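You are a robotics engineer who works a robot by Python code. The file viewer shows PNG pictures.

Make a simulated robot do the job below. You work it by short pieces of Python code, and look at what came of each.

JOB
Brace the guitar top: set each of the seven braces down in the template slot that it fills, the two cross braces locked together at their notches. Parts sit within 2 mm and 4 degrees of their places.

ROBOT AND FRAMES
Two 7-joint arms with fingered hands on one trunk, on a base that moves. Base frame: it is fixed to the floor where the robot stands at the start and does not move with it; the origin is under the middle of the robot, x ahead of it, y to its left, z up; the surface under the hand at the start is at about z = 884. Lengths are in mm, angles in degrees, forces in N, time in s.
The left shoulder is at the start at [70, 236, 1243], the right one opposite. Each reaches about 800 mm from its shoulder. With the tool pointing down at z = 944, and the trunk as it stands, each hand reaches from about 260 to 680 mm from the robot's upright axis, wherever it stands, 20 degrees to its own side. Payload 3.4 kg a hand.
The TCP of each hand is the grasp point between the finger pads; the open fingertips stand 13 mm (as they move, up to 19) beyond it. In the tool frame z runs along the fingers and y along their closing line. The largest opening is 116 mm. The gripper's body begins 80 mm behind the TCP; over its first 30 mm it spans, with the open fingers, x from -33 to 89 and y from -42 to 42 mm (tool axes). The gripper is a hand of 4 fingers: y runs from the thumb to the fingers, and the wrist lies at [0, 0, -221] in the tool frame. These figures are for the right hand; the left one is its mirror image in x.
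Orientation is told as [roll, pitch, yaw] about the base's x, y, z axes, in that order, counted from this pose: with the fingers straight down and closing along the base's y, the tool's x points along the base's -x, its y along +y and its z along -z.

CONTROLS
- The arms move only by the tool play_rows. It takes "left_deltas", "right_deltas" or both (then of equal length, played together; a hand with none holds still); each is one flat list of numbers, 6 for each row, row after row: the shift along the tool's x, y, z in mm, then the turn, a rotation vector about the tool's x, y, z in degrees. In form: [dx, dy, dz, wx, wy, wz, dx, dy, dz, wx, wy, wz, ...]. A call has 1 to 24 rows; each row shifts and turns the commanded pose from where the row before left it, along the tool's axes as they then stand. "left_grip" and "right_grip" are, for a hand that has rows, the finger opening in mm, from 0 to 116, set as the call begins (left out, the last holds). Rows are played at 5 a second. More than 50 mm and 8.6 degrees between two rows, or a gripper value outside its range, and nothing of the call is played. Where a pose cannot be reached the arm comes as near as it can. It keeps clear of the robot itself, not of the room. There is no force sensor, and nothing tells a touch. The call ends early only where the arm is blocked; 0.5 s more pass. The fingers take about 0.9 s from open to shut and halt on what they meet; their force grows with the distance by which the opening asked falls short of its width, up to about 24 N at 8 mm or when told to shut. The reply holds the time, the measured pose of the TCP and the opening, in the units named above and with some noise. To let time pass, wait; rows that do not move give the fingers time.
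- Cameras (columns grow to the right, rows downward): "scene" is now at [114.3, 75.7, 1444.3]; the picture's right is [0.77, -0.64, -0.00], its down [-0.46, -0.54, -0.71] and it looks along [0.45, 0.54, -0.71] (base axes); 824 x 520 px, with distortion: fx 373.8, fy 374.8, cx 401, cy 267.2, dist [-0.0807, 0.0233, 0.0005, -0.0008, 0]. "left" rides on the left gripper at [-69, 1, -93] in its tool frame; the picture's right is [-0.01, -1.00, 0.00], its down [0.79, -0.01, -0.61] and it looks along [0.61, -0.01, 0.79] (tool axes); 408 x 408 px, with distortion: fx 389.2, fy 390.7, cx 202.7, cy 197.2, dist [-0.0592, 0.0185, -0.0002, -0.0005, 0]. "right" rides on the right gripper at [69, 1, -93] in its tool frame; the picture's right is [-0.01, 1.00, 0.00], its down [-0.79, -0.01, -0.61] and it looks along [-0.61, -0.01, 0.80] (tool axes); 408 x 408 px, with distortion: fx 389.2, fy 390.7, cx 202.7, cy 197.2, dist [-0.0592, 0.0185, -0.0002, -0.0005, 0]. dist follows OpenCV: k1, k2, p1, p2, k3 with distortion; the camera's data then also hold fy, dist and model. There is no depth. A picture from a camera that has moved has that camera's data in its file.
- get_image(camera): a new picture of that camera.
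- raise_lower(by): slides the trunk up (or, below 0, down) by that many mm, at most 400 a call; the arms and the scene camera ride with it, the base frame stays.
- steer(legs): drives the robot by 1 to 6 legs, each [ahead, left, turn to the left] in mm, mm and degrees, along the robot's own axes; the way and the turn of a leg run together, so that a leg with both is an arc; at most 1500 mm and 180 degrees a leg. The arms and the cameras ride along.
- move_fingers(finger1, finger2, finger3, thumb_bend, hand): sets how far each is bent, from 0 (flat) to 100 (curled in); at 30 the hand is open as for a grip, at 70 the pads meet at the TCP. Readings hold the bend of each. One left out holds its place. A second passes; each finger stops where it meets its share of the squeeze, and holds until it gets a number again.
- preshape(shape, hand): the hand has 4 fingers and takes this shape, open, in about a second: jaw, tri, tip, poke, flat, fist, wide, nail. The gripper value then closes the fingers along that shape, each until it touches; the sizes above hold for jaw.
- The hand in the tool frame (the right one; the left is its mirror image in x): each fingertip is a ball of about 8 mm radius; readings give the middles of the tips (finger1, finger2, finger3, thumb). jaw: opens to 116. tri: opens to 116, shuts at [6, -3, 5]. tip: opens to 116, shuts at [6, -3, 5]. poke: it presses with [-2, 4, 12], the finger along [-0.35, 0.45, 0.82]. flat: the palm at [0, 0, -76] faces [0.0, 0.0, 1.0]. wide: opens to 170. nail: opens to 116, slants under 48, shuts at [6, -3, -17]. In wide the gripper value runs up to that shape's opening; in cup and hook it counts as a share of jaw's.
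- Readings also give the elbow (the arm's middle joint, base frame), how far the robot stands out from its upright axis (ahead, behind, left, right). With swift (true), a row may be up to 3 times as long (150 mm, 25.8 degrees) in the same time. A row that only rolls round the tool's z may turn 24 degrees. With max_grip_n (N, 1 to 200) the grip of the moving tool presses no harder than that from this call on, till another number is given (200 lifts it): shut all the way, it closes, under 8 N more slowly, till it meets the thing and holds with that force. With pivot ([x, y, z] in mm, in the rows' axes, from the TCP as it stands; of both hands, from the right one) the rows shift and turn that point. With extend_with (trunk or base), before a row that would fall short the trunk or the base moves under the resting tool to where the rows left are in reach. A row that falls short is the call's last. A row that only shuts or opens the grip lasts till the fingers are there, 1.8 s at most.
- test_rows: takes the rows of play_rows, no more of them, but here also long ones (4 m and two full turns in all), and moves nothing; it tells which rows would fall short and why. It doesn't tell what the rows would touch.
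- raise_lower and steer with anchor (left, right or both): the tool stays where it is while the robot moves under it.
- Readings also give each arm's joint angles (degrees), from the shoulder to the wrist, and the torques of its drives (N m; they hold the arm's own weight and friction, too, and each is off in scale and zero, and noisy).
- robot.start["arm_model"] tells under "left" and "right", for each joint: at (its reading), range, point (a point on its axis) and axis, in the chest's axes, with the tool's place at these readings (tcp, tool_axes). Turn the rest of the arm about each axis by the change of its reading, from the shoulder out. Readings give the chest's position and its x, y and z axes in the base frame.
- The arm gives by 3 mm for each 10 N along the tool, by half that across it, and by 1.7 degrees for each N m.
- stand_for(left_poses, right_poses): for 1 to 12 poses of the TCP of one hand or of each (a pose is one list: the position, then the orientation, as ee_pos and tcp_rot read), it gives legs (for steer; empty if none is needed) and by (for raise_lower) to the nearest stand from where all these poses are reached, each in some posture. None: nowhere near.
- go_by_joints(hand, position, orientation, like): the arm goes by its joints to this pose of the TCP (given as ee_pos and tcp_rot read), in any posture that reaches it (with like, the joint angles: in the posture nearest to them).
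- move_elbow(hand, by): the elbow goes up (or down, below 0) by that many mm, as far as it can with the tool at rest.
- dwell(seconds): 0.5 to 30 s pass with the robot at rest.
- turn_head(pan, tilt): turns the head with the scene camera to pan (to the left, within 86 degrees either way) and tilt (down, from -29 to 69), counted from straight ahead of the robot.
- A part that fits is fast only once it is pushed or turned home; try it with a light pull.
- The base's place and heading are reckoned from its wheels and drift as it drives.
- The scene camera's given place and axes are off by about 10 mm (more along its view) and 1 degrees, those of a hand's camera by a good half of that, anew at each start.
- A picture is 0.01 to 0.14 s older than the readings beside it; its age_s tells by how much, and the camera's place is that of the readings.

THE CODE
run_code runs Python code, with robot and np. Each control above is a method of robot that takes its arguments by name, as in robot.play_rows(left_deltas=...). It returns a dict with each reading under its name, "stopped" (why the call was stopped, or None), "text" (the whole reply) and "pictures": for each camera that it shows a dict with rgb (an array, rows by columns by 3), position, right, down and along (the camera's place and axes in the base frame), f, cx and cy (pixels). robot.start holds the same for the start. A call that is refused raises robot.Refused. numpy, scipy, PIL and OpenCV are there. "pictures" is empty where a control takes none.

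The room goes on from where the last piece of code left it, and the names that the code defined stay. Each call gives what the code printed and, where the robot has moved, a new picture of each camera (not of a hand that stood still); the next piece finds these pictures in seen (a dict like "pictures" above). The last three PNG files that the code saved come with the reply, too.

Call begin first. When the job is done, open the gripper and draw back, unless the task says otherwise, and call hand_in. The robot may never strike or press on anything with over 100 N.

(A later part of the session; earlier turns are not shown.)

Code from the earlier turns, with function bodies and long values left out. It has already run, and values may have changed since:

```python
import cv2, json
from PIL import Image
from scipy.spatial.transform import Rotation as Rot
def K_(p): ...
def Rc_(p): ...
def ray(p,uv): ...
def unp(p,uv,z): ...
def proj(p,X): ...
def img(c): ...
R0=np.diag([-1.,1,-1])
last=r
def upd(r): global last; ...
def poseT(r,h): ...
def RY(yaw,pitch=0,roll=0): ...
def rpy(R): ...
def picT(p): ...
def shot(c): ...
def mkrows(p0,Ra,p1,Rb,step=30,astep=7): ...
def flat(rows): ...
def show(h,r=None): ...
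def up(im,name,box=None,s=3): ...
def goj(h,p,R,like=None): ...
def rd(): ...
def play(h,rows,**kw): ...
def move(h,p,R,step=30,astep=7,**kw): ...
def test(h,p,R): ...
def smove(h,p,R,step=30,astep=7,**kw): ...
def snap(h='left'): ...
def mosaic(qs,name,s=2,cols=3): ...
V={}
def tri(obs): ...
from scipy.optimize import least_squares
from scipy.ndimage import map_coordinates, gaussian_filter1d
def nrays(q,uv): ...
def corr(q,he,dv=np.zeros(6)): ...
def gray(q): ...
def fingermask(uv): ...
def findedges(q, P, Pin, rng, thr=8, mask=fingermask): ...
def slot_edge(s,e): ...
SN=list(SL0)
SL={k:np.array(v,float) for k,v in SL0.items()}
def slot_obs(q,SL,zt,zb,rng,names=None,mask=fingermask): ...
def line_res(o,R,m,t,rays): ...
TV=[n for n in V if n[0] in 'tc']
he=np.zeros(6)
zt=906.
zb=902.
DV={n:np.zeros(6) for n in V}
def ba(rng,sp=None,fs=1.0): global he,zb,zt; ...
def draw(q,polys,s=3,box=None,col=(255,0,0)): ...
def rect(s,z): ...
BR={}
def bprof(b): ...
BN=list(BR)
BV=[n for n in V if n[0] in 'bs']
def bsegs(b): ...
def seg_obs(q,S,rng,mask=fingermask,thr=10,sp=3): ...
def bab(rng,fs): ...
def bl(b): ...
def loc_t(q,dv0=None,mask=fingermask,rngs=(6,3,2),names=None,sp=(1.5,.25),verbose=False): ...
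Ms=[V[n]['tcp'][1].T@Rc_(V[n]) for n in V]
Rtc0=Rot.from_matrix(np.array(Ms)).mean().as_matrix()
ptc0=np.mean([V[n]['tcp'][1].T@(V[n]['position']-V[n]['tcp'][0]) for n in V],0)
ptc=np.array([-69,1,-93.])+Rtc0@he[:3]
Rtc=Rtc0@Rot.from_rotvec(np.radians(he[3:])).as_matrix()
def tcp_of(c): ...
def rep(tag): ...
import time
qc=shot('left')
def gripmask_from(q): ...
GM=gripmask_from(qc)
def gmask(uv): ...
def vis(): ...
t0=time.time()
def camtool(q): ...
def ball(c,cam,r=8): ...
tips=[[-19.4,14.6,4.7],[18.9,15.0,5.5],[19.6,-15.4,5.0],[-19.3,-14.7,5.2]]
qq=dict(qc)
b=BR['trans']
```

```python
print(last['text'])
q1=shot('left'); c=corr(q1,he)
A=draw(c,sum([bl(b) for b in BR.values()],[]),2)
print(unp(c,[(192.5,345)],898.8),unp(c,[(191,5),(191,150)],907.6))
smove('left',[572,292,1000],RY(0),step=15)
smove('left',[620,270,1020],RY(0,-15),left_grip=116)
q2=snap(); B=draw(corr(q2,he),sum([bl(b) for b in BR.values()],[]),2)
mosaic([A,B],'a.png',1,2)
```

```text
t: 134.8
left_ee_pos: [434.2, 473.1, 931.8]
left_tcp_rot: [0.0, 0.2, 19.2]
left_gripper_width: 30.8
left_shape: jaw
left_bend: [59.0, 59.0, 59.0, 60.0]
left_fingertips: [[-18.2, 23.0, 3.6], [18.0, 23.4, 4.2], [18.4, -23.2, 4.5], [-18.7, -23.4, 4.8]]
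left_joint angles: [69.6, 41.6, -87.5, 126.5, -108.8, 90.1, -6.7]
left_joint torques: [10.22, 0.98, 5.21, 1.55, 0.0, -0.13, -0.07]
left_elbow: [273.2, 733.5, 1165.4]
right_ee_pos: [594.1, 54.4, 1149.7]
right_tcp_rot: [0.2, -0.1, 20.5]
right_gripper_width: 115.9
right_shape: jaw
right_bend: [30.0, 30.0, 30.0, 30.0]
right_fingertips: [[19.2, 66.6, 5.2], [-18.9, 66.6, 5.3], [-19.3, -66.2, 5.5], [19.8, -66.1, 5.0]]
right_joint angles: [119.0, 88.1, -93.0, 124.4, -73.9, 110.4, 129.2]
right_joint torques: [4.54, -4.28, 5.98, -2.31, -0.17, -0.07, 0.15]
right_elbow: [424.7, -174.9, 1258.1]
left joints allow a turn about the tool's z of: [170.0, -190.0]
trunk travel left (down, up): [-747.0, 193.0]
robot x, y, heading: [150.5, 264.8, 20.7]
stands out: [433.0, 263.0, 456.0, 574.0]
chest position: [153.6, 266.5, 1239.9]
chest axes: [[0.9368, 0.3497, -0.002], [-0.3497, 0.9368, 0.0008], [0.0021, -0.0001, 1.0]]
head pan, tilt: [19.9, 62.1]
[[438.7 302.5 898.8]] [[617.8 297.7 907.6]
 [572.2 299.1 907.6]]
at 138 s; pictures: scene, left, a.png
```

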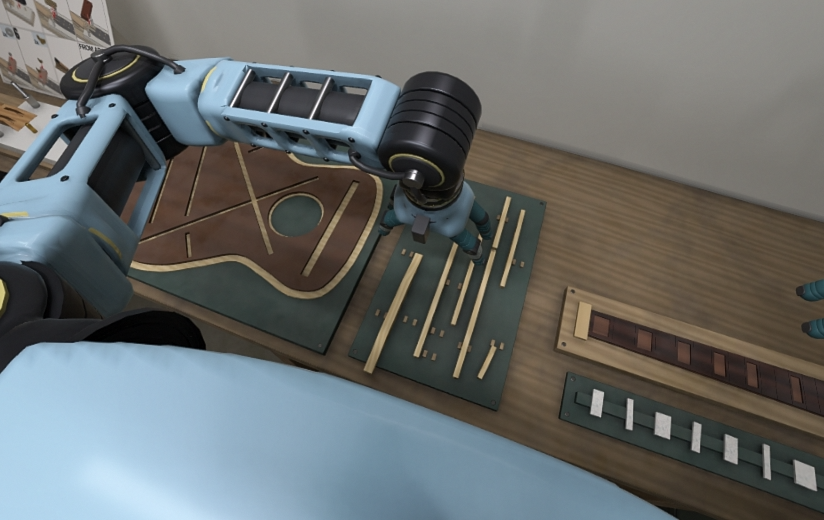

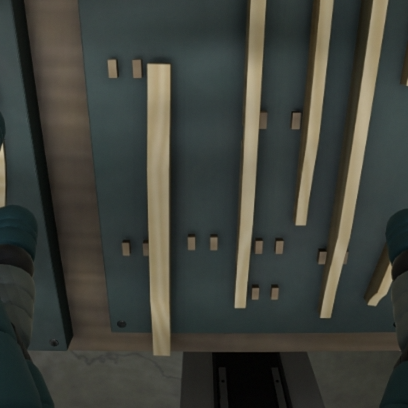

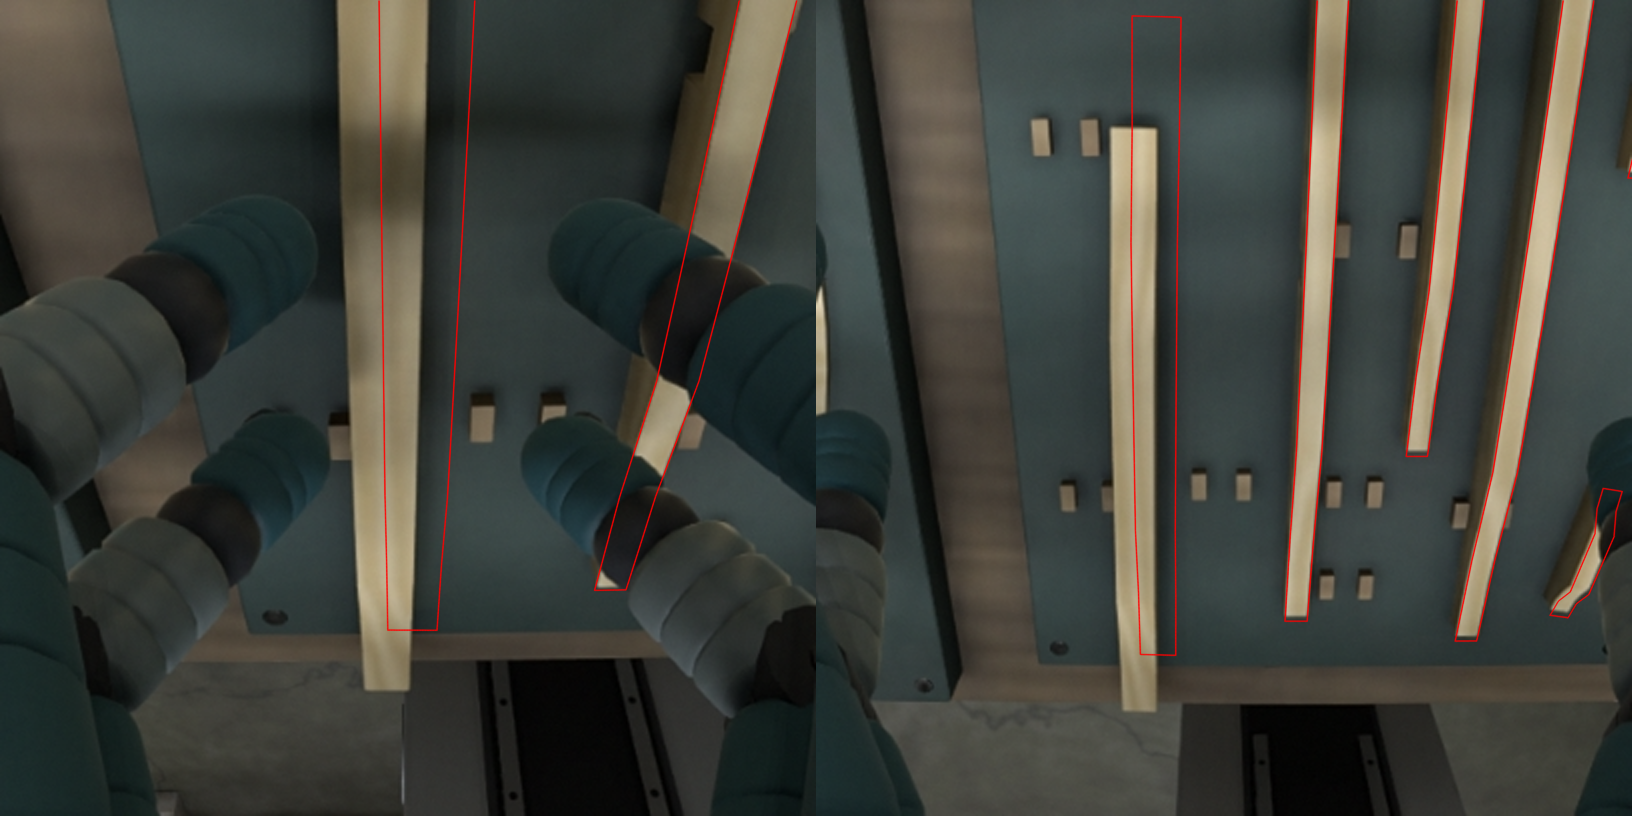

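```python
def ortho(cs,z,u0=440,u1=860,v0=370,v1=890,res=.5,masks=None):
    U,Vv=np.meshgrid(np.arange(u0,u1,res),np.arange(v0,v1,res),indexing='ij'); P=np.c_[U.ravel(),Vv.ravel(),np.full(U.size,z)]
    acc=np.zeros((U.size,3)); W=np.zeros(U.size)
    for c in cs:
        cc=(P-c['position'])@Rc_(c); uv=proj(c,P)
        ok=(cc[:,2]>30)&(np.hypot(cc[:,0],cc[:,1])<.8*cc[:,2])&(uv>1).all(1)&(uv<406).all(1)&~fingermask(uv)
        d=P-c['position']; w=(np.abs(d[:,2])/np.linalg.norm(d,axis=1))**30*ok
        im=cv2.remap(c['rgb'],uv[:,0].reshape(U.shape).astype(np.float32),uv[:,1].reshape(U.shape).astype(np.float32),cv2.INTER_LINEAR).reshape(-1,3)
        acc+=im*w[:,None]; W+=w
    return (acc/(W[:,None]+1e-30)).reshape(*U.shape,3).astype(np.uint8),W.reshape(U.shape)
C={n:corr(V[n],he,DV[n]) for n in V}
OB,Wb=ortho([C[n] for n in TV],zb)
Image.fromarray(OB[::-1,::-1]).save('a.png')
```

```text
at 138 s; pictures: a.png
```

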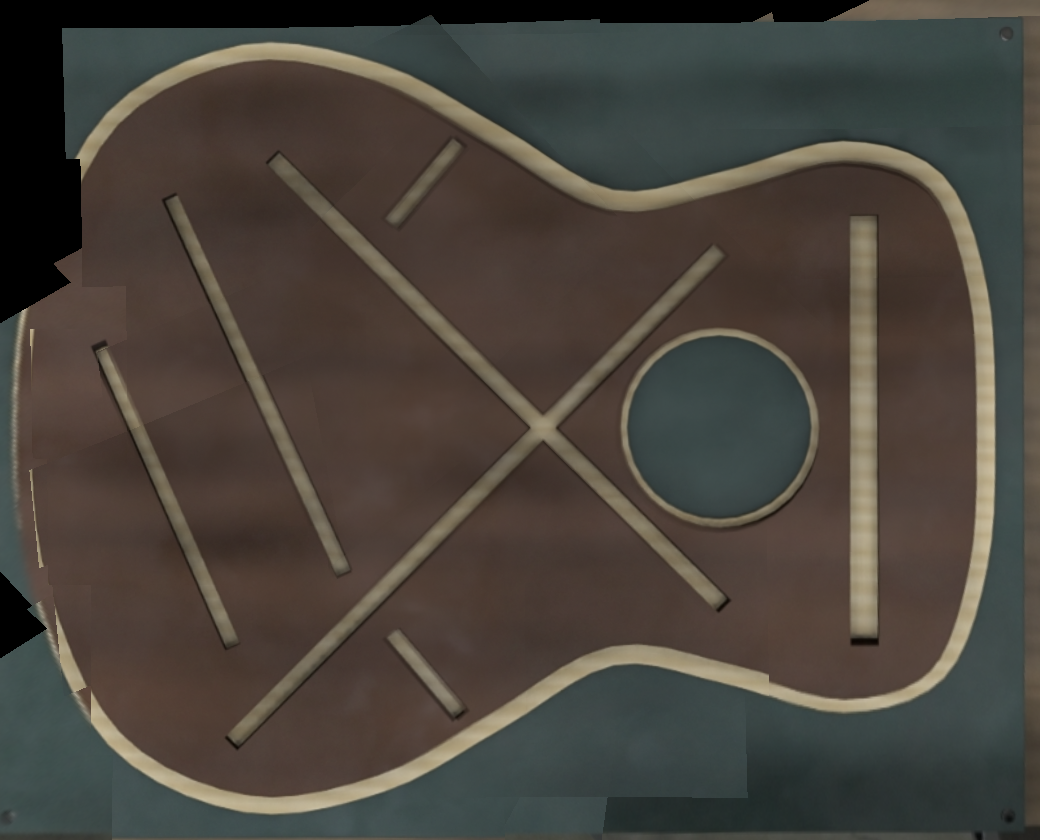

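```python
from scipy.ndimage import gaussian_filter1d as gf
ob=OB.astype(int); ng=((ob[...,0]-ob[...,2])>4).astype(np.uint8); ng[:,:20]=0; ng[:12]=0; ng[-30:]=0
ng=cv2.morphologyEx(ng,cv2.MORPH_CLOSE,np.ones((7,7),np.uint8))
cs,hi=cv2.findContours(ng,cv2.RETR_CCOMP,cv2.CHAIN_APPROX_NONE)
cs=sorted(cs,key=lambda c:-cv2.contourArea(c))[:2]
def resamp(P,ds=3,sm=6):
    P=gf(P.astype(float),sm,axis=0,mode='wrap'); P=np.r_[P,P[:1]]; s=np.r_[0,np.cumsum(np.linalg.norm(np.diff(P,axis=0),axis=1))]
    t=np.linspace(0,s[-1],int(s[-1]/ds),endpoint=False); return np.c_[np.interp(t,s,P[:,0]),np.interp(t,s,P[:,1])]
def tn(P):
    Q=gf(P,1,axis=0,mode='wrap'); T=np.roll(Q,-1,0)-np.roll(Q,1,0); T/=np.linalg.norm(T,axis=1)[:,None]; N=np.c_[-T[:,1],T[:,0]]
    if ((P.mean(0)-P)*N).sum()<0: N=-N
    return T,N
cur=[]
for i,c in enumerate(cs):
    P=resamp(np.c_[440+c[:,0,1]*.5,370+c[:,0,0]*.5]); T,N=tn(P)
    sg=1 if i==0 else -1; off=9 if i==0 else 4
    cur.append([P,sg*N,0,off]); cur.append([P+sg*N*(off-.5),-sg*N,1,off])
def edge_pts(q,P,T,N,rng,mask,thr=8,wood=True):
    a=proj(q,P); t=proj(q,P+T*.5)-a; t/=np.linalg.norm(t,axis=1)[:,None]+1e-9
    n=np.c_[-t[:,1],t[:,0]]; b=proj(q,P+N)-a; n*=np.sign((b*n).sum(1))[:,None]
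    cc=(P-q['position'])@Rc_(q); H,W=q['rgb'].shape[:2]
    ok=(a>4).all(1)&(a[:,0]<W-5)&(a[:,1]<H-5)&(cc[:,2]>30)&(np.hypot(cc[:,0],cc[:,1])<1.4*cc[:,2])
    if mask is not None: ok&=~mask(a)
    idx=np.where(ok)[0]
    if not len(idx): return idx,np.zeros((0,2))
    a,t,n=a[idx],t[idx],n[idx]; s=np.arange(-rng-2,rng+2.01,.25); pr=0
    for o in(-.7,0,.7):
        xy=a[:,None]+o*t[:,None]+s[None,:,None]*n[:,None]; pr=pr+map_coordinates(gray(q),[xy[...,1],xy[...,0]],order=1,mode='nearest')/3
    g=gf(pr,2,order=1,axis=1)*4; gg=g.copy(); gg[:,np.abs(s)>rng]=-1e9
    j=gg.argmax(1); I=np.arange(len(j)); den=g[I,j-1]-2*g[I,j]+g[I,j+1]
    off=s[j]+np.where(den<-1e-9,.125*(g[I,j-1]-g[I,j+1])/np.minimum(den,-1e-9),0)
    good=(g[I,j]>thr)&(np.abs(s[j])<=rng-.3); uv=a+off[:,None]*n
    if wood:
        pi=np.clip(np.round(uv+1.8*n).astype(int),0,[W-1,H-1]); col=q['rgb'][pi[:,1],pi[:,0]].astype(int)
        good&=(col[:,0]-col[:,2]>10)&(col[:,1]>62)
    return idx[good],uv[good]
def z3(A,z=0): return np.c_[A,np.broadcast_to(z,len(A))]
def vis_sel(q,P,N,typ,wd):
    d=q['position'][:2]-P; hz=q['position'][2]-zt; s=(d*N).sum(1)/hz
    z=np.where((typ==1)&(s<0),zt,zb)
    # light width left visible
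    hid=np.where(typ==1,np.abs(s)*(zt-zb),np.maximum(s,0)*(zt-zb))
    return z,(wd-hid)>2.5
EM=[]
for P,N,typ,off in cur:
    T=np.c_[N[:,1],-N[:,0]]
    for rng in(4,2):
        acc=[[] for _ in P]
        for n in TV:
            q=C[n]; z,ok=vis_sel(q,P,N,np.full(len(P),typ),off); ii=np.where(ok)[0]
            idx,uv=edge_pts(q,z3(P,z)[ii],z3(T)[ii],z3(N)[ii],rng,fingermask); idx=ii[idx]
            if not len(idx): continue
            d=ray(q,uv); X=q['position']+d*((z[idx]-q['position'][2])/d[:,2])[:,None]
            for i,x in zip(idx,X): acc[i].append((x[:2]-P[i])@N[i])
        cnt=np.array([len(a) for a in acc]); md=np.array([np.median(a) if a else 0 for a in acc]); sd=np.array([np.median(np.abs(np.array(a)-m)) if a else 9 for a,m in zip(acc,md)])
        P=P+N*md[:,None]
    ok=(cnt>=2)&(sd<.2); print(typ,len(P),ok.sum(),np.median(sd[ok]).round(3))
    EM.append((P[ok],T[ok],N[ok],np.full(ok.sum(),typ),np.full(ok.sum(),off),['o']*ok.sum()))
for k in SN:
    for e in range(4):
        m,t,nin,Ln=slot_edge(SL[k],e)
        ts=np.arange(-Ln/2+4,Ln/2-3.9,3) if e<2 else np.linspace(-Ln/2+2.5,Ln/2-2.5,4)
        P=(m+ts[:,None]*t)[:,:2]
        if k in('Xa','Xb'): P=P[np.linalg.norm(P-[646.5,617.8],axis=1)>13]
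        n=len(P); EM.append((P,np.tile(t[:2],(n,1)),np.tile(nin[:2],(n,1)),np.ones(n,int),np.full(n,SL[k][4] if e<2 else 30),[k]*n))
EP,ET,EN,ETY,EW,ETAG=[np.concatenate([e[i] for e in EM]) for i in range(6)]
def pres(o,R,P,T,rays):
    n=np.cross(P-o,T)@R; return (rays*n).sum(1)/np.hypot(n[:,0],n[:,1])*390
FILLED=set()
def loc_t(q,mask=fingermask,skip=(),dv0=None,rngs=(6,3,2),sp=(1.5,.25)):
    dv=np.zeros(6) if dv0 is None else dv0.copy(); Rc=Rc_(q); use=~np.isin(ETAG,list(FILLED)+list(skip)); gray(q)
    for rng in rngs:
        c=corr(q,he,dv); z,ok=vis_sel(c,EP,EN,ETY,EW); ii=np.where(ok&use)[0]; P=z3(EP,z)
        idx,uv=edge_pts(c,P[ii],z3(ET)[ii],z3(EN)[ii],rng,mask); idx=ii[idx]; rays=nrays(q,uv); Pp,Tt=P[idx],z3(ET)[idx]
        def f(x):
            o=q['position']+Rc@(he[:3]+x[:3]); R=Rc@Rot.from_rotvec(np.radians(he[3:]+x[3:])).as_matrix()
            return np.r_[pres(o,R,Pp,Tt,rays),x/np.array([sp[0]]*3+[sp[1]]*3)*.3]
        r=least_squares(f,dv,loss='cauchy' if rng<4 else 'soft_l1',f_scale=.3); dv=r.x
    c=corr(q,he,dv); c['dv']=dv; c['fit']=(len(idx),round(float(np.median(np.abs(r.fun))),3)); c['uv']=uv
    return c
for n in('c0','c4','c8'):
    c=loc_t(V[n]); print(n,c['fit'],np.round(c['dv']-DV[n],2).tolist())
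Z0=891.5
def lsegs(k):
    b=BR[k]; return bsegs([0,0,0,b[3],b[4],b[5]-Z0,b[6]-Z0,b[7],b[8]-Z0])
def lpts(k):
    P,T,N=[],[],[]
    for j,(A,B,nin) in enumerate(lsegs(k)):
        Ln=np.linalg.norm(B-A); mg=min(1.8,Ln/4); s=np.linspace(mg,Ln-mg,max(4,int(Ln/2)))
        P+=list(A+s[:,None]*(B-A)/Ln); T+=[(B-A)/Ln]*len(s); N+=[nin]*len(s)
    P,T,N=np.array(P),np.array(T),np.array(N)
    if k=='X2':
        xn=NOTCH2; ok=np.abs(P[:,0]-xn)>7; P,T,N=P[ok],T[ok],N[ok]
    return P,T,N
print('notch X2',unp(C['b1'],[(186,265),(186,278)],907.5)-np.r_[BR['X2'][:2],0])
print('notch X1',[ (unp(C['s0'],[uv],891.5)[0]-np.r_[BR['X1'][:2],0]) for uv in [(213,193.5),(226,193.5)]])
A_=np.array([[np.cos(np.radians(SL[k][2])),np.sin(np.radians(SL[k][2]))] for k in('Xa','Xb')]).T
print('cross at',np.linalg.solve(A_*[1,-1],SL['Xb'][:2]-SL['Xa'][:2]))
```

```text
0 505 327 0.071
1 505 204 0.06
0 95 51 0.141
1 95 85 0.038
c0 (335, 0.07) [0.37, -0.34, -0.48, -0.06, -0.09, -0.06]
c4 (324, 0.091) [-0.34, 0.18, 0.42, 0.04, 0.1, -0.01]
c8 (353, 0.067) [0.07, 0.01, -0.04, -0.0, -0.02, -0.0]
notch X2 [[ 50.4  -0.2 907.5]
 [ 42.5  -0.2 907.5]]
notch X1 [array([-36.6,   3.4, 891.5]), array([-28.3,   3.4, 891.5])]
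cross at [-32.5  47.5]
at 138 s; pictures: none, as the robot has not moved
```

```python
NOTCH2=47.5
LP={k:lpts(k) for k in BN}
def fit6(c,k,p0,Rb0,sig=(5,5,.5,.2,.2,2),rngs=(8,4,2),mask=None,thr=8):
    # sig: prior along brace x,y,z (mm) and about x,y,z (deg)
    P,T,N=LP[k]; x=np.zeros(6); Rc=Rc_(c); sig=np.array(sig,float); gray(c)
    def pose(x): return p0+Rb0@x[:3],Rb0@Rot.from_rotvec(np.radians(x[3:])).as_matrix()
    for rng in rngs:
        p,R=pose(x); idx,uv=edge_pts(c,P@R.T+p,T@R.T,N@R.T,rng,mask,thr)
        if len(idx)<6: return p,R,{'n':len(idx),'bad':True}
        rays=nrays(c,uv)
        def f(x):
            p,R=pose(x); return np.r_[pres(c['position'],Rc,P[idx]@R.T+p,T[idx]@R.T,rays),x/sig*.3]
        r=least_squares(f,x,loss='cauchy' if rng<5 else 'soft_l1',f_scale=.3); x=r.x
    p,R=pose(x); return p,R,{'n':len(idx),'ends':int((np.abs(T[idx,1])>.9).sum()),'med':round(float(np.median(np.abs(r.fun))),3),'x':np.round(x,2).tolist()}
def Rz(a): return Rot.from_euler('z',a,degrees=True).as_matrix()
def eul(R): return Rot.from_matrix(R).as_euler('xyz',degrees=True)
def bdraw(k,p,R,col=(255,0,0)): return [(np.array([A,B])@R.T+p,col) for A,B,_ in lsegs(k)]
TP={k:(np.r_[BR[k][:2],Z0],Rz(BR[k][2])) for k in BN}
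def loc_b(q,names,mask=fingermask,rngs=(6,3,2),sp=(1.2,.15)):
    dv=np.zeros(6); Rc=Rc_(q); gray(q)
    P=np.concatenate([LP[k][0]@TP[k][1].T+TP[k][0] for k in names]); T=np.concatenate([LP[k][1]@TP[k][1].T for k in names]); N=np.concatenate([LP[k][2]@TP[k][1].T for k in names])
    for rng in rngs:
        idx,uv=edge_pts(corr(q,he,dv),P,T,N,rng,mask); rays=nrays(q,uv)
        def f(x):
            o=q['position']+Rc@(he[:3]+x[:3]); R=Rc@Rot.from_rotvec(np.radians(he[3:]+x[3:])).as_matrix()
            return np.r_[pres(o,R,P[idx],T[idx],rays),x/np.array([sp[0]]*3+[sp[1]]*3)*.3]
        r=least_squares(f,dv,loss='cauchy' if rng<4 else 'soft_l1',f_scale=.3); dv=r.x
    c=corr(q,he,dv); c['dv']=dv; c['fit']=(len(idx),round(float(np.median(np.abs(r.fun))),3)); return c
c=loc_b(q2,[k for k in BN if k!='trans']); print(c['fit'],c['dv'])
e=unp(c,[(161.5,355),(159,64)],898.8); d=e[1]-e[0]; print(e,np.linalg.norm(d))
p,R,inf=fit6(c,'trans',np.r_[e.mean(0)[:2],Z0],Rz(np.degrees(np.arctan2(d[1],d[0]))),mask=fingermask); print(p,eul(R),inf)
TP['trans']=(np.r_[p[:2],Z0],Rz(eul(R)[2]))
smove('left',[p[0],p[1],990],RY(eul(R)[2]),left_grip=30)
smove('left',[p[0],p[1],940],RY(eul(R)[2]),step=10); show('left')
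q=snap(); c=corr(q,he); p,R,inf=fit6(c,'trans',*TP['trans']); print(p,eul(R),inf,tcp_of(c)[0])
Image.fromarray(draw(c,sum([bdraw(k,*TP[k]) for k in BN],[]),2)).save('a.png')
```

```text
(553, 0.074) [-0.7  1.9  0.4  0.   0.2  0. ]
[[438.4 302.3 898.8]
 [647.  297.1 898.8]] 208.66452326666771
[542.4 300.  891.2] [-0.1 -0.2 -1.3] {'n': 216, 'ends': 12, 'med': 0.055, 'x': [-0.31, 0.27, -0.33, -0.07, -0.19, 0.06]}
left p [544.3 298.  938.9] rpy [-0.0, 0.2, -1.2] w 29.0 J [68.3, 44.3, -87.1, 133.3, -109.7, 91.6, -2.8]
[542.8 301.2 892. ] [ 0.  -0.  -1.4] {'n': 153, 'ends': 6, 'med': 0.06, 'x': [0.38, 1.24, 0.55, 0.02, -0.02, -0.03]} [543.3 300.2 939.2]
at 142 s; pictures: scene, left, a.png
```

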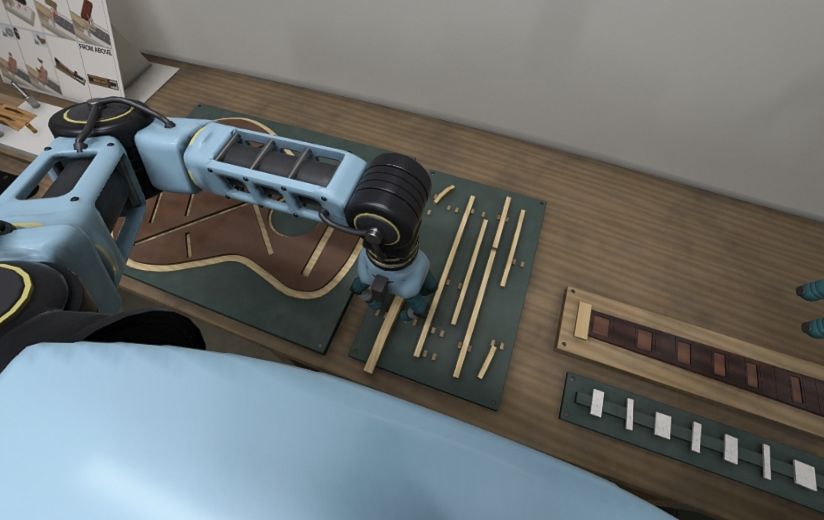

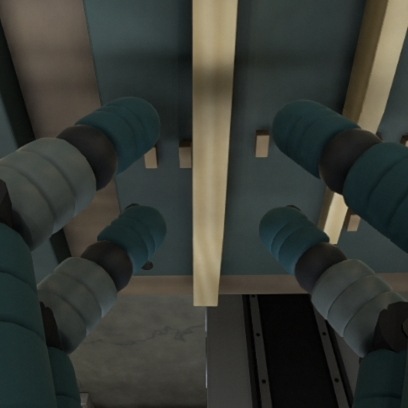

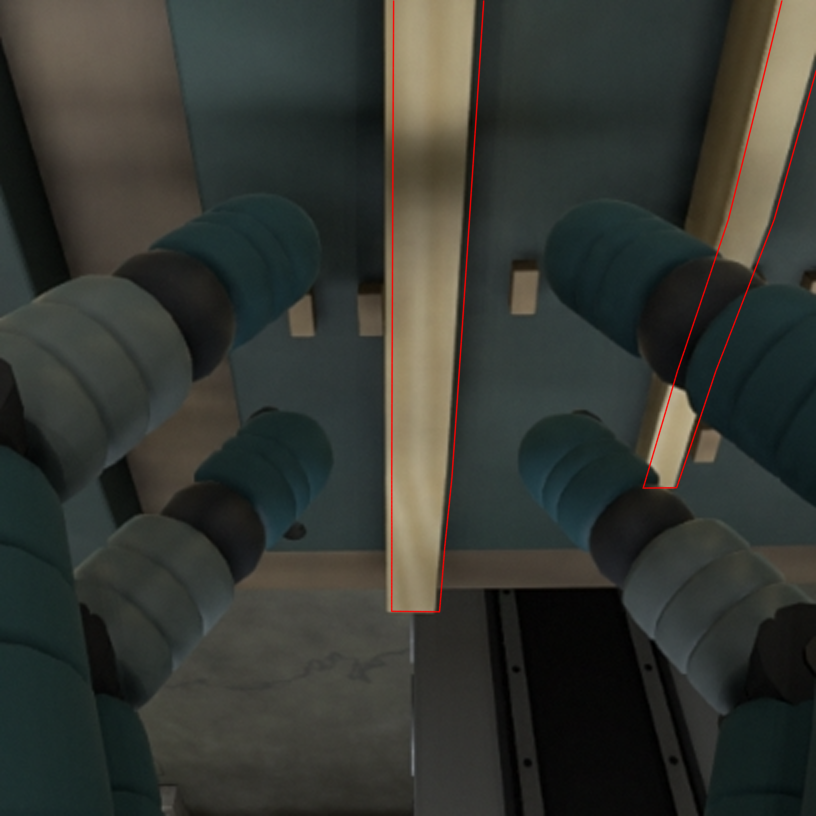

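```python
print(tri([(C['b2'],(187,299.5-.0)),(C['b4'],(210,218))]) )
print(tri([(C['b0'],(93,174)),(C['s1'],(275.5,74)),(C['s3'],(131,281))]))
print(tri([(C['b4'],(132.5,36)),(C['s0'],(294.5,81.5)),(C['s1'],(22.5,74)),(C['b2'],(44,154))]))
OT,_=ortho([C[n] for n in BV if n[0]=='b'],896.5,440,850,100,350,.25)
im=OT[::-1,::-1].copy()
for u in range(450,850,50):
    y=int((850-u)*4); cv2.line(im,(0,y),(12,y),(255,255,0)); cv2.putText(im,str(u),(14,y+5),0,.5,(255,255,0))
for v in range(120,350,20):
    x=int((350-v)*4); cv2.line(im,(x,0),(x,12),(255,255,0)); cv2.putText(im,str(v),(x-15,28),0,.5,(255,255,0))
Image.fromarray(im).save('a.png')
```

```text
(array([437.2, 257.2, 657.5]), [[-12.4, 11.7], [12.3, -11.3]])
(array([762.6, 322.6, 900.9]), [[0.2, 20.3], [-24.5, 7.6], [-34.1, -2.8]])
(array([644.6, 324.1, 894.7]), [[0.4, -1.1], [0.3, -0.5], [-0.4, 0.1], [0.0, 0.8]])
at 142 s; pictures: a.png
```

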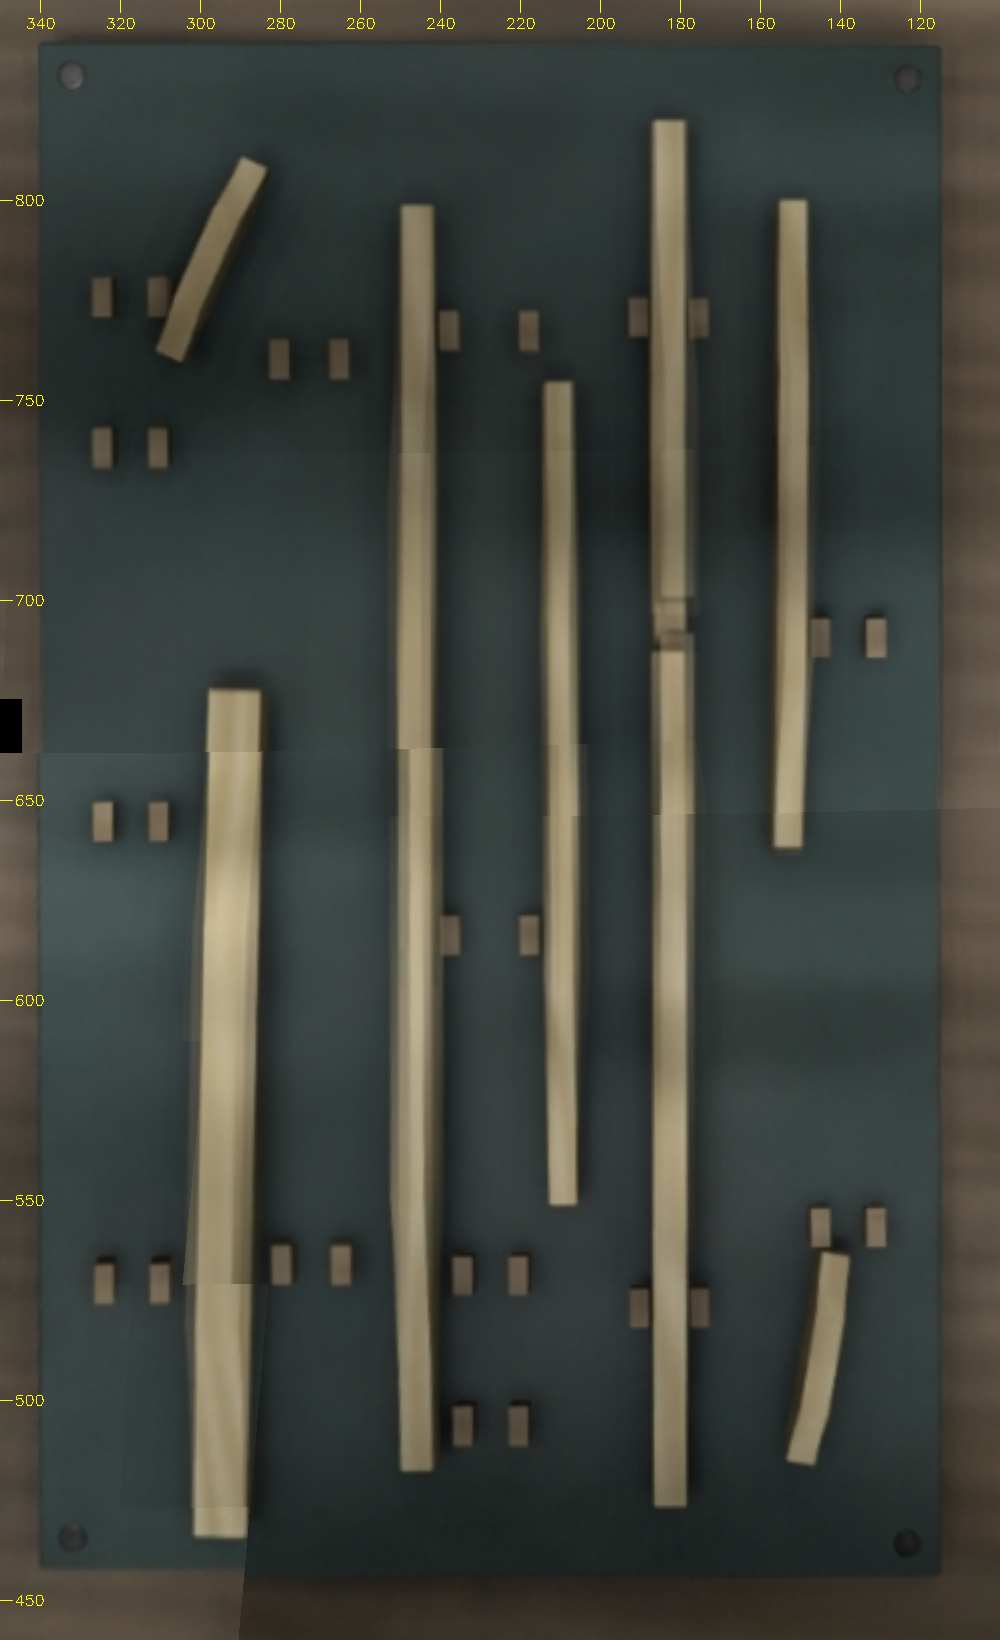

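```python
CMD=list(tcp_of(c))
def sync(p,R,g=.5):
    CMD[0]=CMD[0]+g*(p-CMD[0]); CMD[1]=CMD[1]@Rot.from_rotvec(g*Rot.from_matrix(CMD[1].T@R).as_rotvec()).as_matrix()
def cpath(poses,step=30,astep=7,check=False,**kw):
    rows=[];p0,Ra=CMD
    for p,R in poses:
        p=np.array(p,float); rows+=mkrows(p0,Ra,p,R,step,astep); p0,Ra=p,R
    if check:
        t=robot.test_rows(left_deltas=flat(rows[:24]))['text']
        if not t.startswith('every row is in reach'): raise Exception(t)
    r=play('left',rows,**kw); CMD[0],CMD[1]=p0.copy(),Ra.copy()
    if r.get('stopped') or 'short' in r['text']: print(r['text']); raise Exception('stopped')
    return r
def cmove(p,R,**kw): return cpath([(p,R)],**kw)
def inhand(q,k,p0,Rb0,**kw):
    return fit6(camtool(q),k,p0,Rb0,**kw)
def look_tray(k):
    rd(); q=shot('left'); c=corr(q,he); p,R,inf=fit6(c,k,*TP[k],sig=(5,5,1,.2,.2,2)); pt,Rt=tcp_of(c)
    # express the tool in the tray map through the brace
    dR=TP[k][1]@Rz(eul(R)[2]).T; pt2=TP[k][0]+dR@(pt-p); Rt2=dR@Rt
    print(k,'tool rel brace',np.round(TP[k][1].T@(pt2-TP[k][0]),2).tolist(),'rpy',np.round(rpy(TP[k][1].T@Rt2),2).tolist(),inf)
    return q,c,pt2,Rt2,(p,R)
def gpose(k,dx,dz,dy=0): return TP[k][0]+TP[k][1]@[dx,dy,dz],TP[k][1]@R0
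q,c,pt,Rt,_=look_tray('trans'); sync(pt,Rt,1)
cmove(*gpose('trans',-10,30),step=8)
q,c,pt,Rt,_=look_tray('trans'); sync(pt,Rt,.6)
cmove(*gpose('trans',-10,18),step=4)
q,c,pt,Rt,pb=look_tray('trans'); sync(pt,Rt,.4); print(last['left_fingertips'],last['left_joint torques'])
```

```text
trans tool rel brace [0.35, -1.01, 47.06] rpy [0.1, 0.05, 0.21] {'n': 152, 'ends': 6, 'med': 0.058, 'x': [0.53, 1.22, 0.7, 0.02, -0.01, -0.03]}
trans tool rel brace [-7.09, 0.32, 30.85] rpy [0.1, 0.14, 0.13] {'n': 135, 'ends': 6, 'med': 0.08, 'x': [-2.11, -0.66, -0.49, 0.06, -0.77, 0.02]}
trans tool rel brace [-10.02, -0.47, 18.4] rpy [-0.34, -0.01, -0.3] {'n': 132, 'ends': 6, 'med': 0.071, 'x': [-1.13, 1.91, 0.29, 0.07, -0.12, -0.02]}
[[-19.2, 23.1, 5.5], [19.2, 22.7, 4.6], [18.8, -22.7, 4.1], [-18.9, -23.1, 4.8]] [9.23, 0.99, 4.57, 2.11, -0.02, -0.1, -0.06]
at 145 s; pictures: scene, left
```

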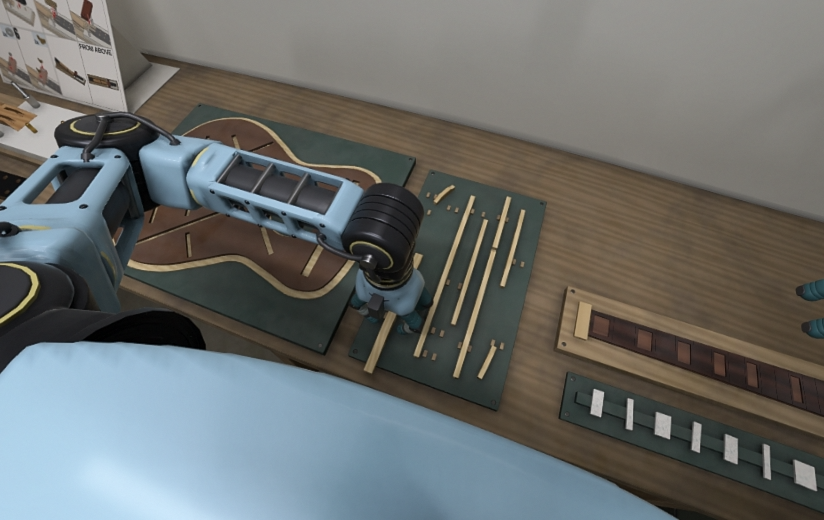

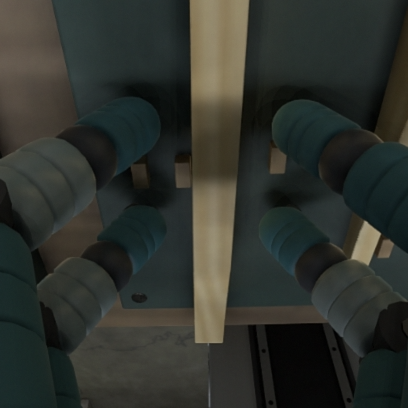

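```python
Z6=[[0]*6]
cmove(*gpose('trans',-10,17.6))
play('left',Z6*6,left_grip=0,max_grip_n=6); print(last['left_gripper_width'],last['left_fingertips'])
play('left',Z6*4,left_grip=0,max_grip_n=20); print(last['left_gripper_width'],last['left_fingertips'])
q,c,pt,Rt,pb=look_tray('trans'); qg=q
IH=(Rt.T@(TP['trans'][0]-pt),Rt.T@TP['trans'][1]); print(IH[0],eul(R0.T@IH[1]))
cmove(*gpose('trans',-10,45),step=6)
rd(); q=shot('left'); p,R,inf=inhand(q,'trans',*IH,sig=(2,2,1,2,1,1)); print(p,eul(R0.T@R),inf,last['left_gripper_width'])
mosaic([draw(camtool(x),bdraw('trans',*IH),2) for x in (qg,q)],'a.png',1,2)
```

```text
9.8 [[-19.2, 12.5, 5.3], [19.4, 11.8, 5.0], [18.9, -12.1, 4.9], [-18.9, -13.0, 4.0]]
10.4 [[-18.8, 12.3, 4.4], [19.4, 11.8, 5.0], [19.5, -10.5, 4.2], [-18.7, -10.6, 3.3]]
trans tool rel brace [-8.81, -0.28, 16.57] rpy [-0.35, 0.02, 0.22] {'n': 118, 'ends': 6, 'med': 0.071, 'x': [-1.32, 0.74, 0.76, -1.28, -1.09, -0.56]}
[-8.8  0.3 16.6] [ 0.3 -0.  -0.2]
[-8.7  0.2 16.8] [-1.  -1.  -0.3] {'n': 117, 'ends': 6, 'med': 0.063, 'x': [-0.16, -0.1, -0.27, -1.39, -0.99, -0.1]} 10.4
at 151 s; pictures: scene, left, a.png
```

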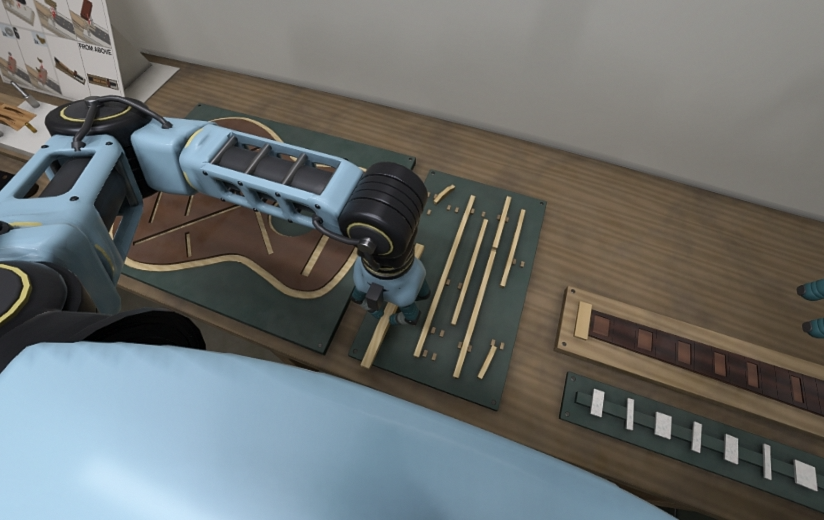

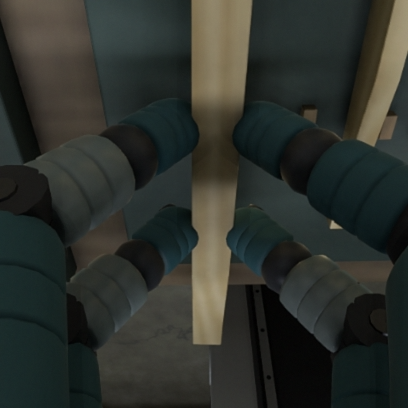

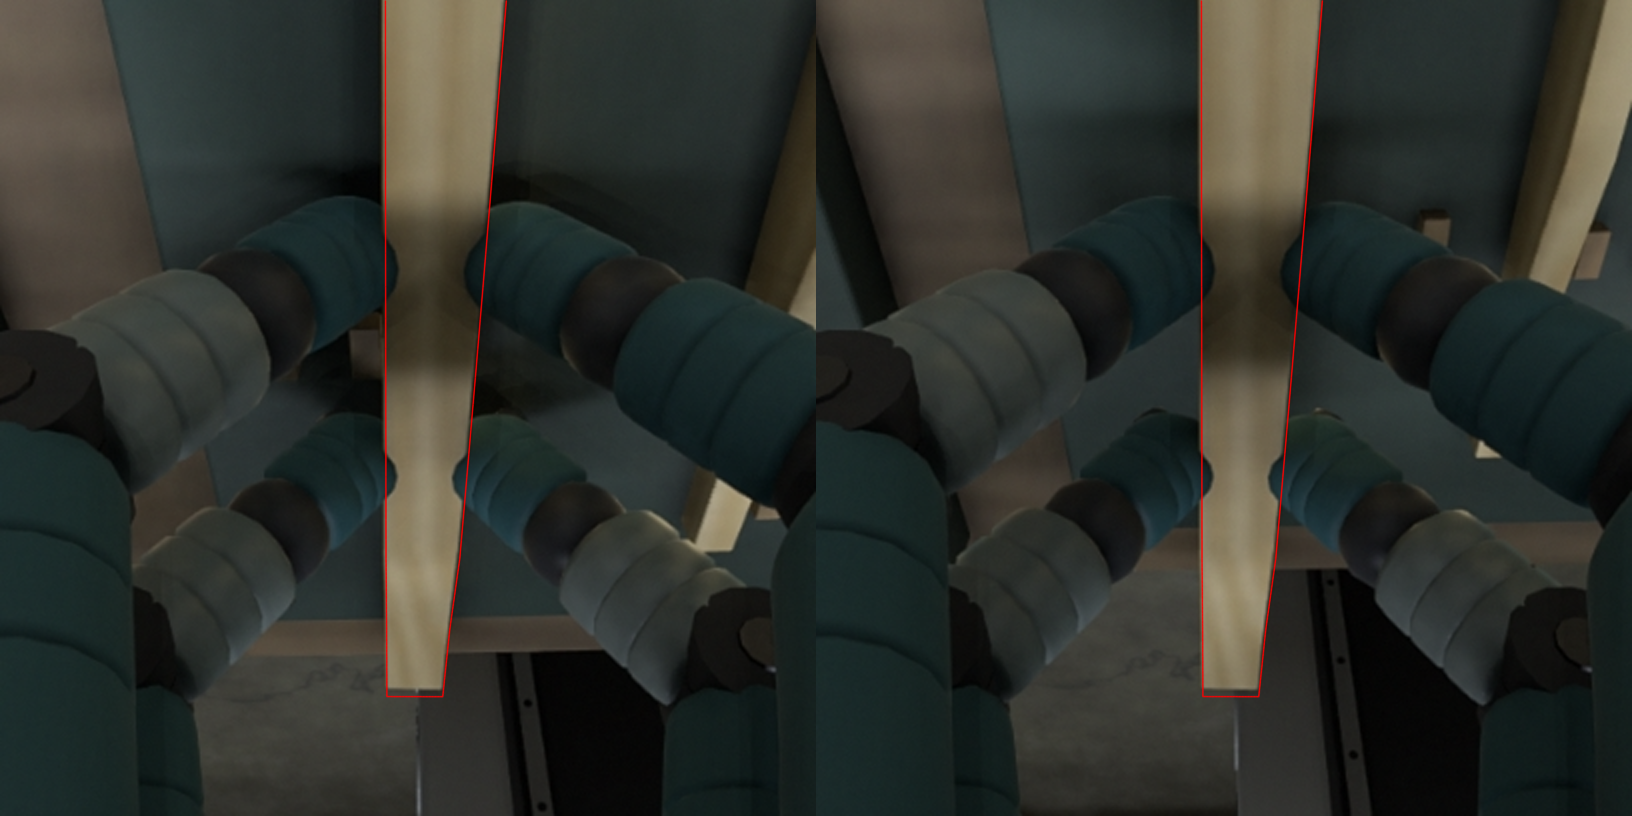

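```python
def tipmask(uv):
    y=uv[:,1]; return ((y>95)&(y<168))|((y>200)&(y<260))
for x in (qg,q):
    p,R,inf=inhand(x,'trans',*IH,sig=(2,2,1,2,1,1),mask=tipmask); print(p,np.round(eul(R0.T@R),2).tolist(),inf)
P,T,N=LP['trans']; ct=camtool(q); idx,uv=edge_pts(ct,P@R.T+p,T@R.T,N@R.T,2,tipmask)
res=pres(ct['position'],Rc_(ct),P[idx]@R.T+p,T[idx]@R.T,nrays(ct,uv))
print([(int(P[i,0]),int(np.sign(P[i,1])),round(float(r_),2)) for i,r_ in zip(idx,res)])
def spose(s): return np.r_[SL[s][:2],zb],Rz(SL[s][2])
def tool_for(k,s,e,pitch=0,roll=0,yaw=0,end=-1):
    # e: place of the brace's end (bottom middle) in the slot frame, x counted from where it sits when centred
    ps,Rs=spose(s); L=BR[k][3]
    Rb=Rs@Rot.from_euler('xyz',[roll,pitch,yaw],degrees=True).as_matrix()
    E_=ps+Rs@(np.array(e,float)+[end*L/2,0,0]); pb=E_-Rb@[end*L/2,0,0]
    Rt=Rb@IH[1].T; return pb-Rt@IH[0],Rt
cmove(CMD[0]+[0,0,25],CMD[1],step=12)
cpath([tool_for('trans','trans',[4,0,45]),],step=20,check=True)
cmove(*tool_for('trans','trans',[4,0,18]),step=9); show('left')
```

```text
[-8.9  0.3 16.5] [-1.14, -1.14, -0.24] {'n': 96, 'ends': 6, 'med': 0.055, 'x': [0.08, -0.05, 0.1, -1.49, -1.13, -0.02]}
[-8.8  0.3 16.8] [-1.04, -1.0, -0.31] {'n': 97, 'ends': 6, 'med': 0.055, 'x': [-0.05, -0.09, -0.21, -1.39, -0.98, -0.1]}
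[(-103, 1, 0.06), (-101, 1, 0.01), (-99, 1, 0.02), (-97, 1, -0.0), (-95, 1, -0.03), (-93, 1, -0.02), (-91, 1, -0.05), (-89, 1, -0.07), (-87, 1, -0.05), (-85, 1, -0.06), (-83, 1, -0.06), (-81, 1, 0.05), (-79, 1, 0.03), (-77, 1, -0.01), (-74, 1, -0.01), (-72, 1, -0.03), (-70, 1, 0.01), (-68, 1, -0.04), (-66, 1, -0.04), (-64, 1, 0.01), (-62, 1, 0.21), (-60, 1, 0.28), (-58, 1, 0.29), (-56, 1, 0.14), (-54, 1, 0.09), (-52, 1, -0.04), (-50, 1, -0.07), (-48, 1, -0.05), (-44, 1, -0.03), (-42, 1, -0.03), (-40, 1, -0.01), (-38, 1, -0.06), (-10, 1, 0.13), (-8, 1, 0.15), (-6, 1, 0.2), (22, 1, 0.02), (24, 1, -0.09), (26, 1, -0.08), (28, 1, -0.11), (30, 1, -0.06), (32, 1, -0.05), (34, 1, 0.01), (36, 1, 0.05), (38, 1, 0.05), (40, 1, -0.06), (-103, -1, 0.11), (-101, -1, 0.11), (-99, -1, 0.0), (-97, -1, -0.01), (-95, -1, 0.07), (-93, -1, 0.05), (-91, -1, -0.07), (-89, -1, -0.2), (-87, -1, -0.18), (-85, -1, -0.02), (-83, -1, -0.05), (-81, -1, -0.14), (-79, -1, 0.06), (-77, -1, 0.15), (-74, -1, -0.05), (-72, -1, 0.04), (-70, -1, 0.11), (-68, -1, -0.03), (-66, -1, -0.14), (-64, -1, 0.09), (-62, -1, 0.05), (-60, -1, 0.0), (-58, -1, 0.07), (-56, -1, -0.01), (-54, -1, -0.08), (-52, -1, -0.18), (-50, -1, -0.2), (-48, -1, -0.28), (-44, -1, 0.05), (-42, -1, -0.08), (-40, -1, 0.05), (-38, -1, 0.02), (-10, -1, -0.02), (-8, -1, -0.05), (-6, -1, 0.15), (-4, -1, 0.04), (22, -1, -0.02), (24, -1, 0.08), (26, -1, 0.1), (28, -1, 0.07), (30, -1, 0.07), (32, -1, -0.03), (34, -1, -0.2), (36, -1, -0.09), (38, -1, 0.05), (40, -1, 0.03), (-104, 1, -0.22), (-104, 1, -0.03), (-104, 1, 0.07), (-104, -1, 0.06), (-104, -1, 0.05), (-104, -1, 0.04)]
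left p [641.2 457.  935.3] rpy [-0.4, -0.4, 0.2] w 9.9 J [68.8, 68.1, -81.8, 118.8, -102.5, 83.2, -38.9]
at 156 s; pictures: scene, left
```

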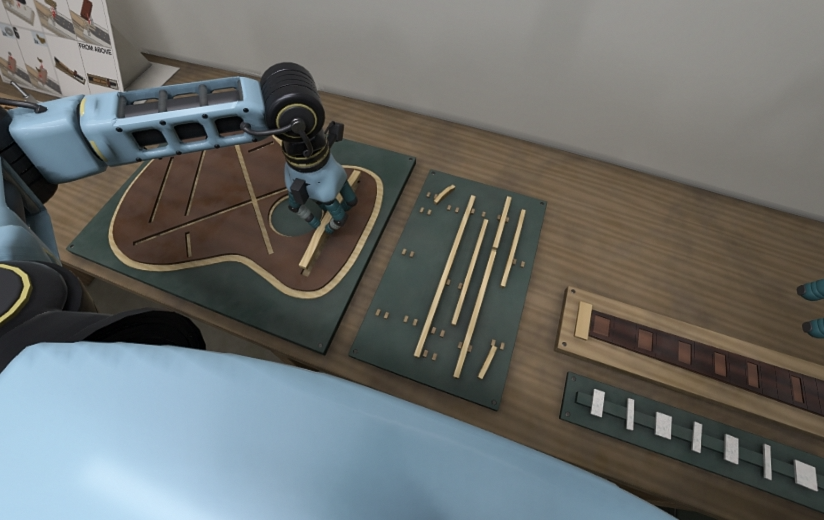

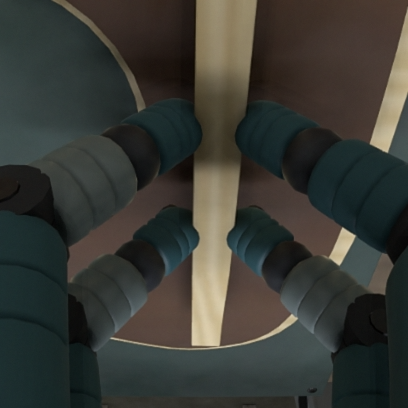

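```python
GM2=np.zeros((408,408),np.uint8)
for poly in ([(0,160),(85,128),(135,100),(175,92),(205,120),(200,150),(165,180),(135,205),(72,250),(72,408),(0,408)],[(408,155),(335,122),(290,100),(255,93),(228,120),(232,148),(270,178),(305,210),(385,258),(408,262)],[(50,280),(120,238),(168,200),(205,215),(205,248),(170,280),(140,315),(104,350),(104,408),(0,408)],[(408,295),(360,285),(300,235),(255,200),(222,215),(222,248),(255,285),(285,318),(328,350),(328,408),(408,408)]):
    cv2.fillPoly(GM2,[np.array(poly,np.int32)],1)
GM2=cv2.dilate(GM2,np.ones((9,9),np.uint8))
def mk_mask(M):
    def f(uv):
        x=np.clip(np.nan_to_num(uv[:,0]),0,407).round().astype(int); y=np.clip(np.nan_to_num(uv[:,1]),0,407).round().astype(int); return M[y,x]>0
    return f
def held_mask(q,k,p,R,base=None):
    M=(GM2 if base is None else base).copy(); ct=camtool(q); b=BR[k]
    xs=np.linspace(-b[3]/2,b[3]/2,40); X=np.array([[x,y,z] for x in xs for y in(-b[4]/2,b[4]/2) for z in(0,b[6]-Z0 if abs(x)>b[3]*.42 else b[5]-Z0)])@R.T+p
    cc=(X-ct['position'])@Rc_(ct); X=X[(cc[:,2]>30)&(np.hypot(cc[:,0],cc[:,1])<1.0*cc[:,2])]
    Mb=np.zeros_like(M); cv2.fillConvexPoly(Mb,cv2.convexHull(proj(ct,X).round().astype(np.int32)),1)
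    return M|cv2.dilate(Mb,np.ones((9,9),np.uint8))
HM={'tip':tipmask,'base':None,'sig':(.7,2,.7,2,1,1.5)}
def meas(k,s,upd_ih=False,pic=None,wait=True):
    global IH
    if wait: rd()
    q=shot('left'); gray(q)
    p,R,inf=inhand(q,k,*IH,sig=HM['sig'],mask=HM['tip'],rngs=(7,3,2))
    c=loc_t(q,mask=mk_mask(held_mask(q,k,p,R,HM['base'])),skip=[s]); pt,Rt=tcp_of(c)
    ps,Rs=spose(s); pb=Rs.T@(pt+Rt@p-ps); Rb=Rs.T@Rt@R; L=BR[k][3]
    near=pb+Rb@[-L/2,0,0]+[L/2,0,0]; far=pb+Rb@[L/2,0,0]-[L/2,0,0]
    f2=lambda a:np.round(a,2).tolist()
    print(f'near {f2(near)} far {f2(far)} rpy {f2(eul(Rb))} | inhand {f2(p)} {f2(eul(R0.T@R))} n{inf["n"]}/{inf.get("ends")} | tool-cmd {f2(Rs.T@(pt-CMD[0]))} {f2(eul(Rs.T@Rt@CMD[1].T@Rs))} {c["fit"]} w{last["left_gripper_width"]}')
    if upd_ih: IH=(p,R)
    if pic:
        im=draw(c,bdraw(k,pt+Rt@p,Rt@R)+[(rect(SL[n],zt),(0,255,255)) for n in SN],2.5)
        for u in c['uv']: cv2.circle(im,(int((u[0]+.5)*2.5),int((u[1]+.5)*2.5)),1,(0,255,0),-1)
        Image.fromarray(im).save(pic)
    return dict(q=q,c=c,pt=pt,Rt=Rt,near=near,far=far,Rb=Rb,ih=(p,R))
IH=(p,R)
m=meas('trans','trans',True); sync(m['pt'],m['Rt'],.7)
cmove(*tool_for('trans','trans',[4,-1.5,9],pitch=-2.5,roll=-5),step=4,astep=2)
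m=meas('trans','trans',True,'a.png'); sync(m['pt'],m['Rt'],.5)
```

```text
near [5.03, 1.32, 16.14] far [4.99, -1.13, 19.38] rpy [-0.92, -0.88, -0.67] | inhand [-8.78, -0.14, 16.68] [-0.51, -0.67, -0.91] n102/6 | tool-cmd [0.99, 0.6, -0.16] [-0.07, -0.23, 0.02] (15, 0.052) w9.9
near [3.0, -1.17, 9.38] far [2.81, -1.41, 18.2] rpy [-4.95, -2.41, -0.07] | inhand [-8.48, -0.13, 16.88] [-0.16, -0.62, -0.96] n101/6 | tool-cmd [-0.7, 0.3, 0.42] [-0.3, 0.04, -0.03] (24, 0.086) w9.9
at 158 s; pictures: scene, left, a.png
```

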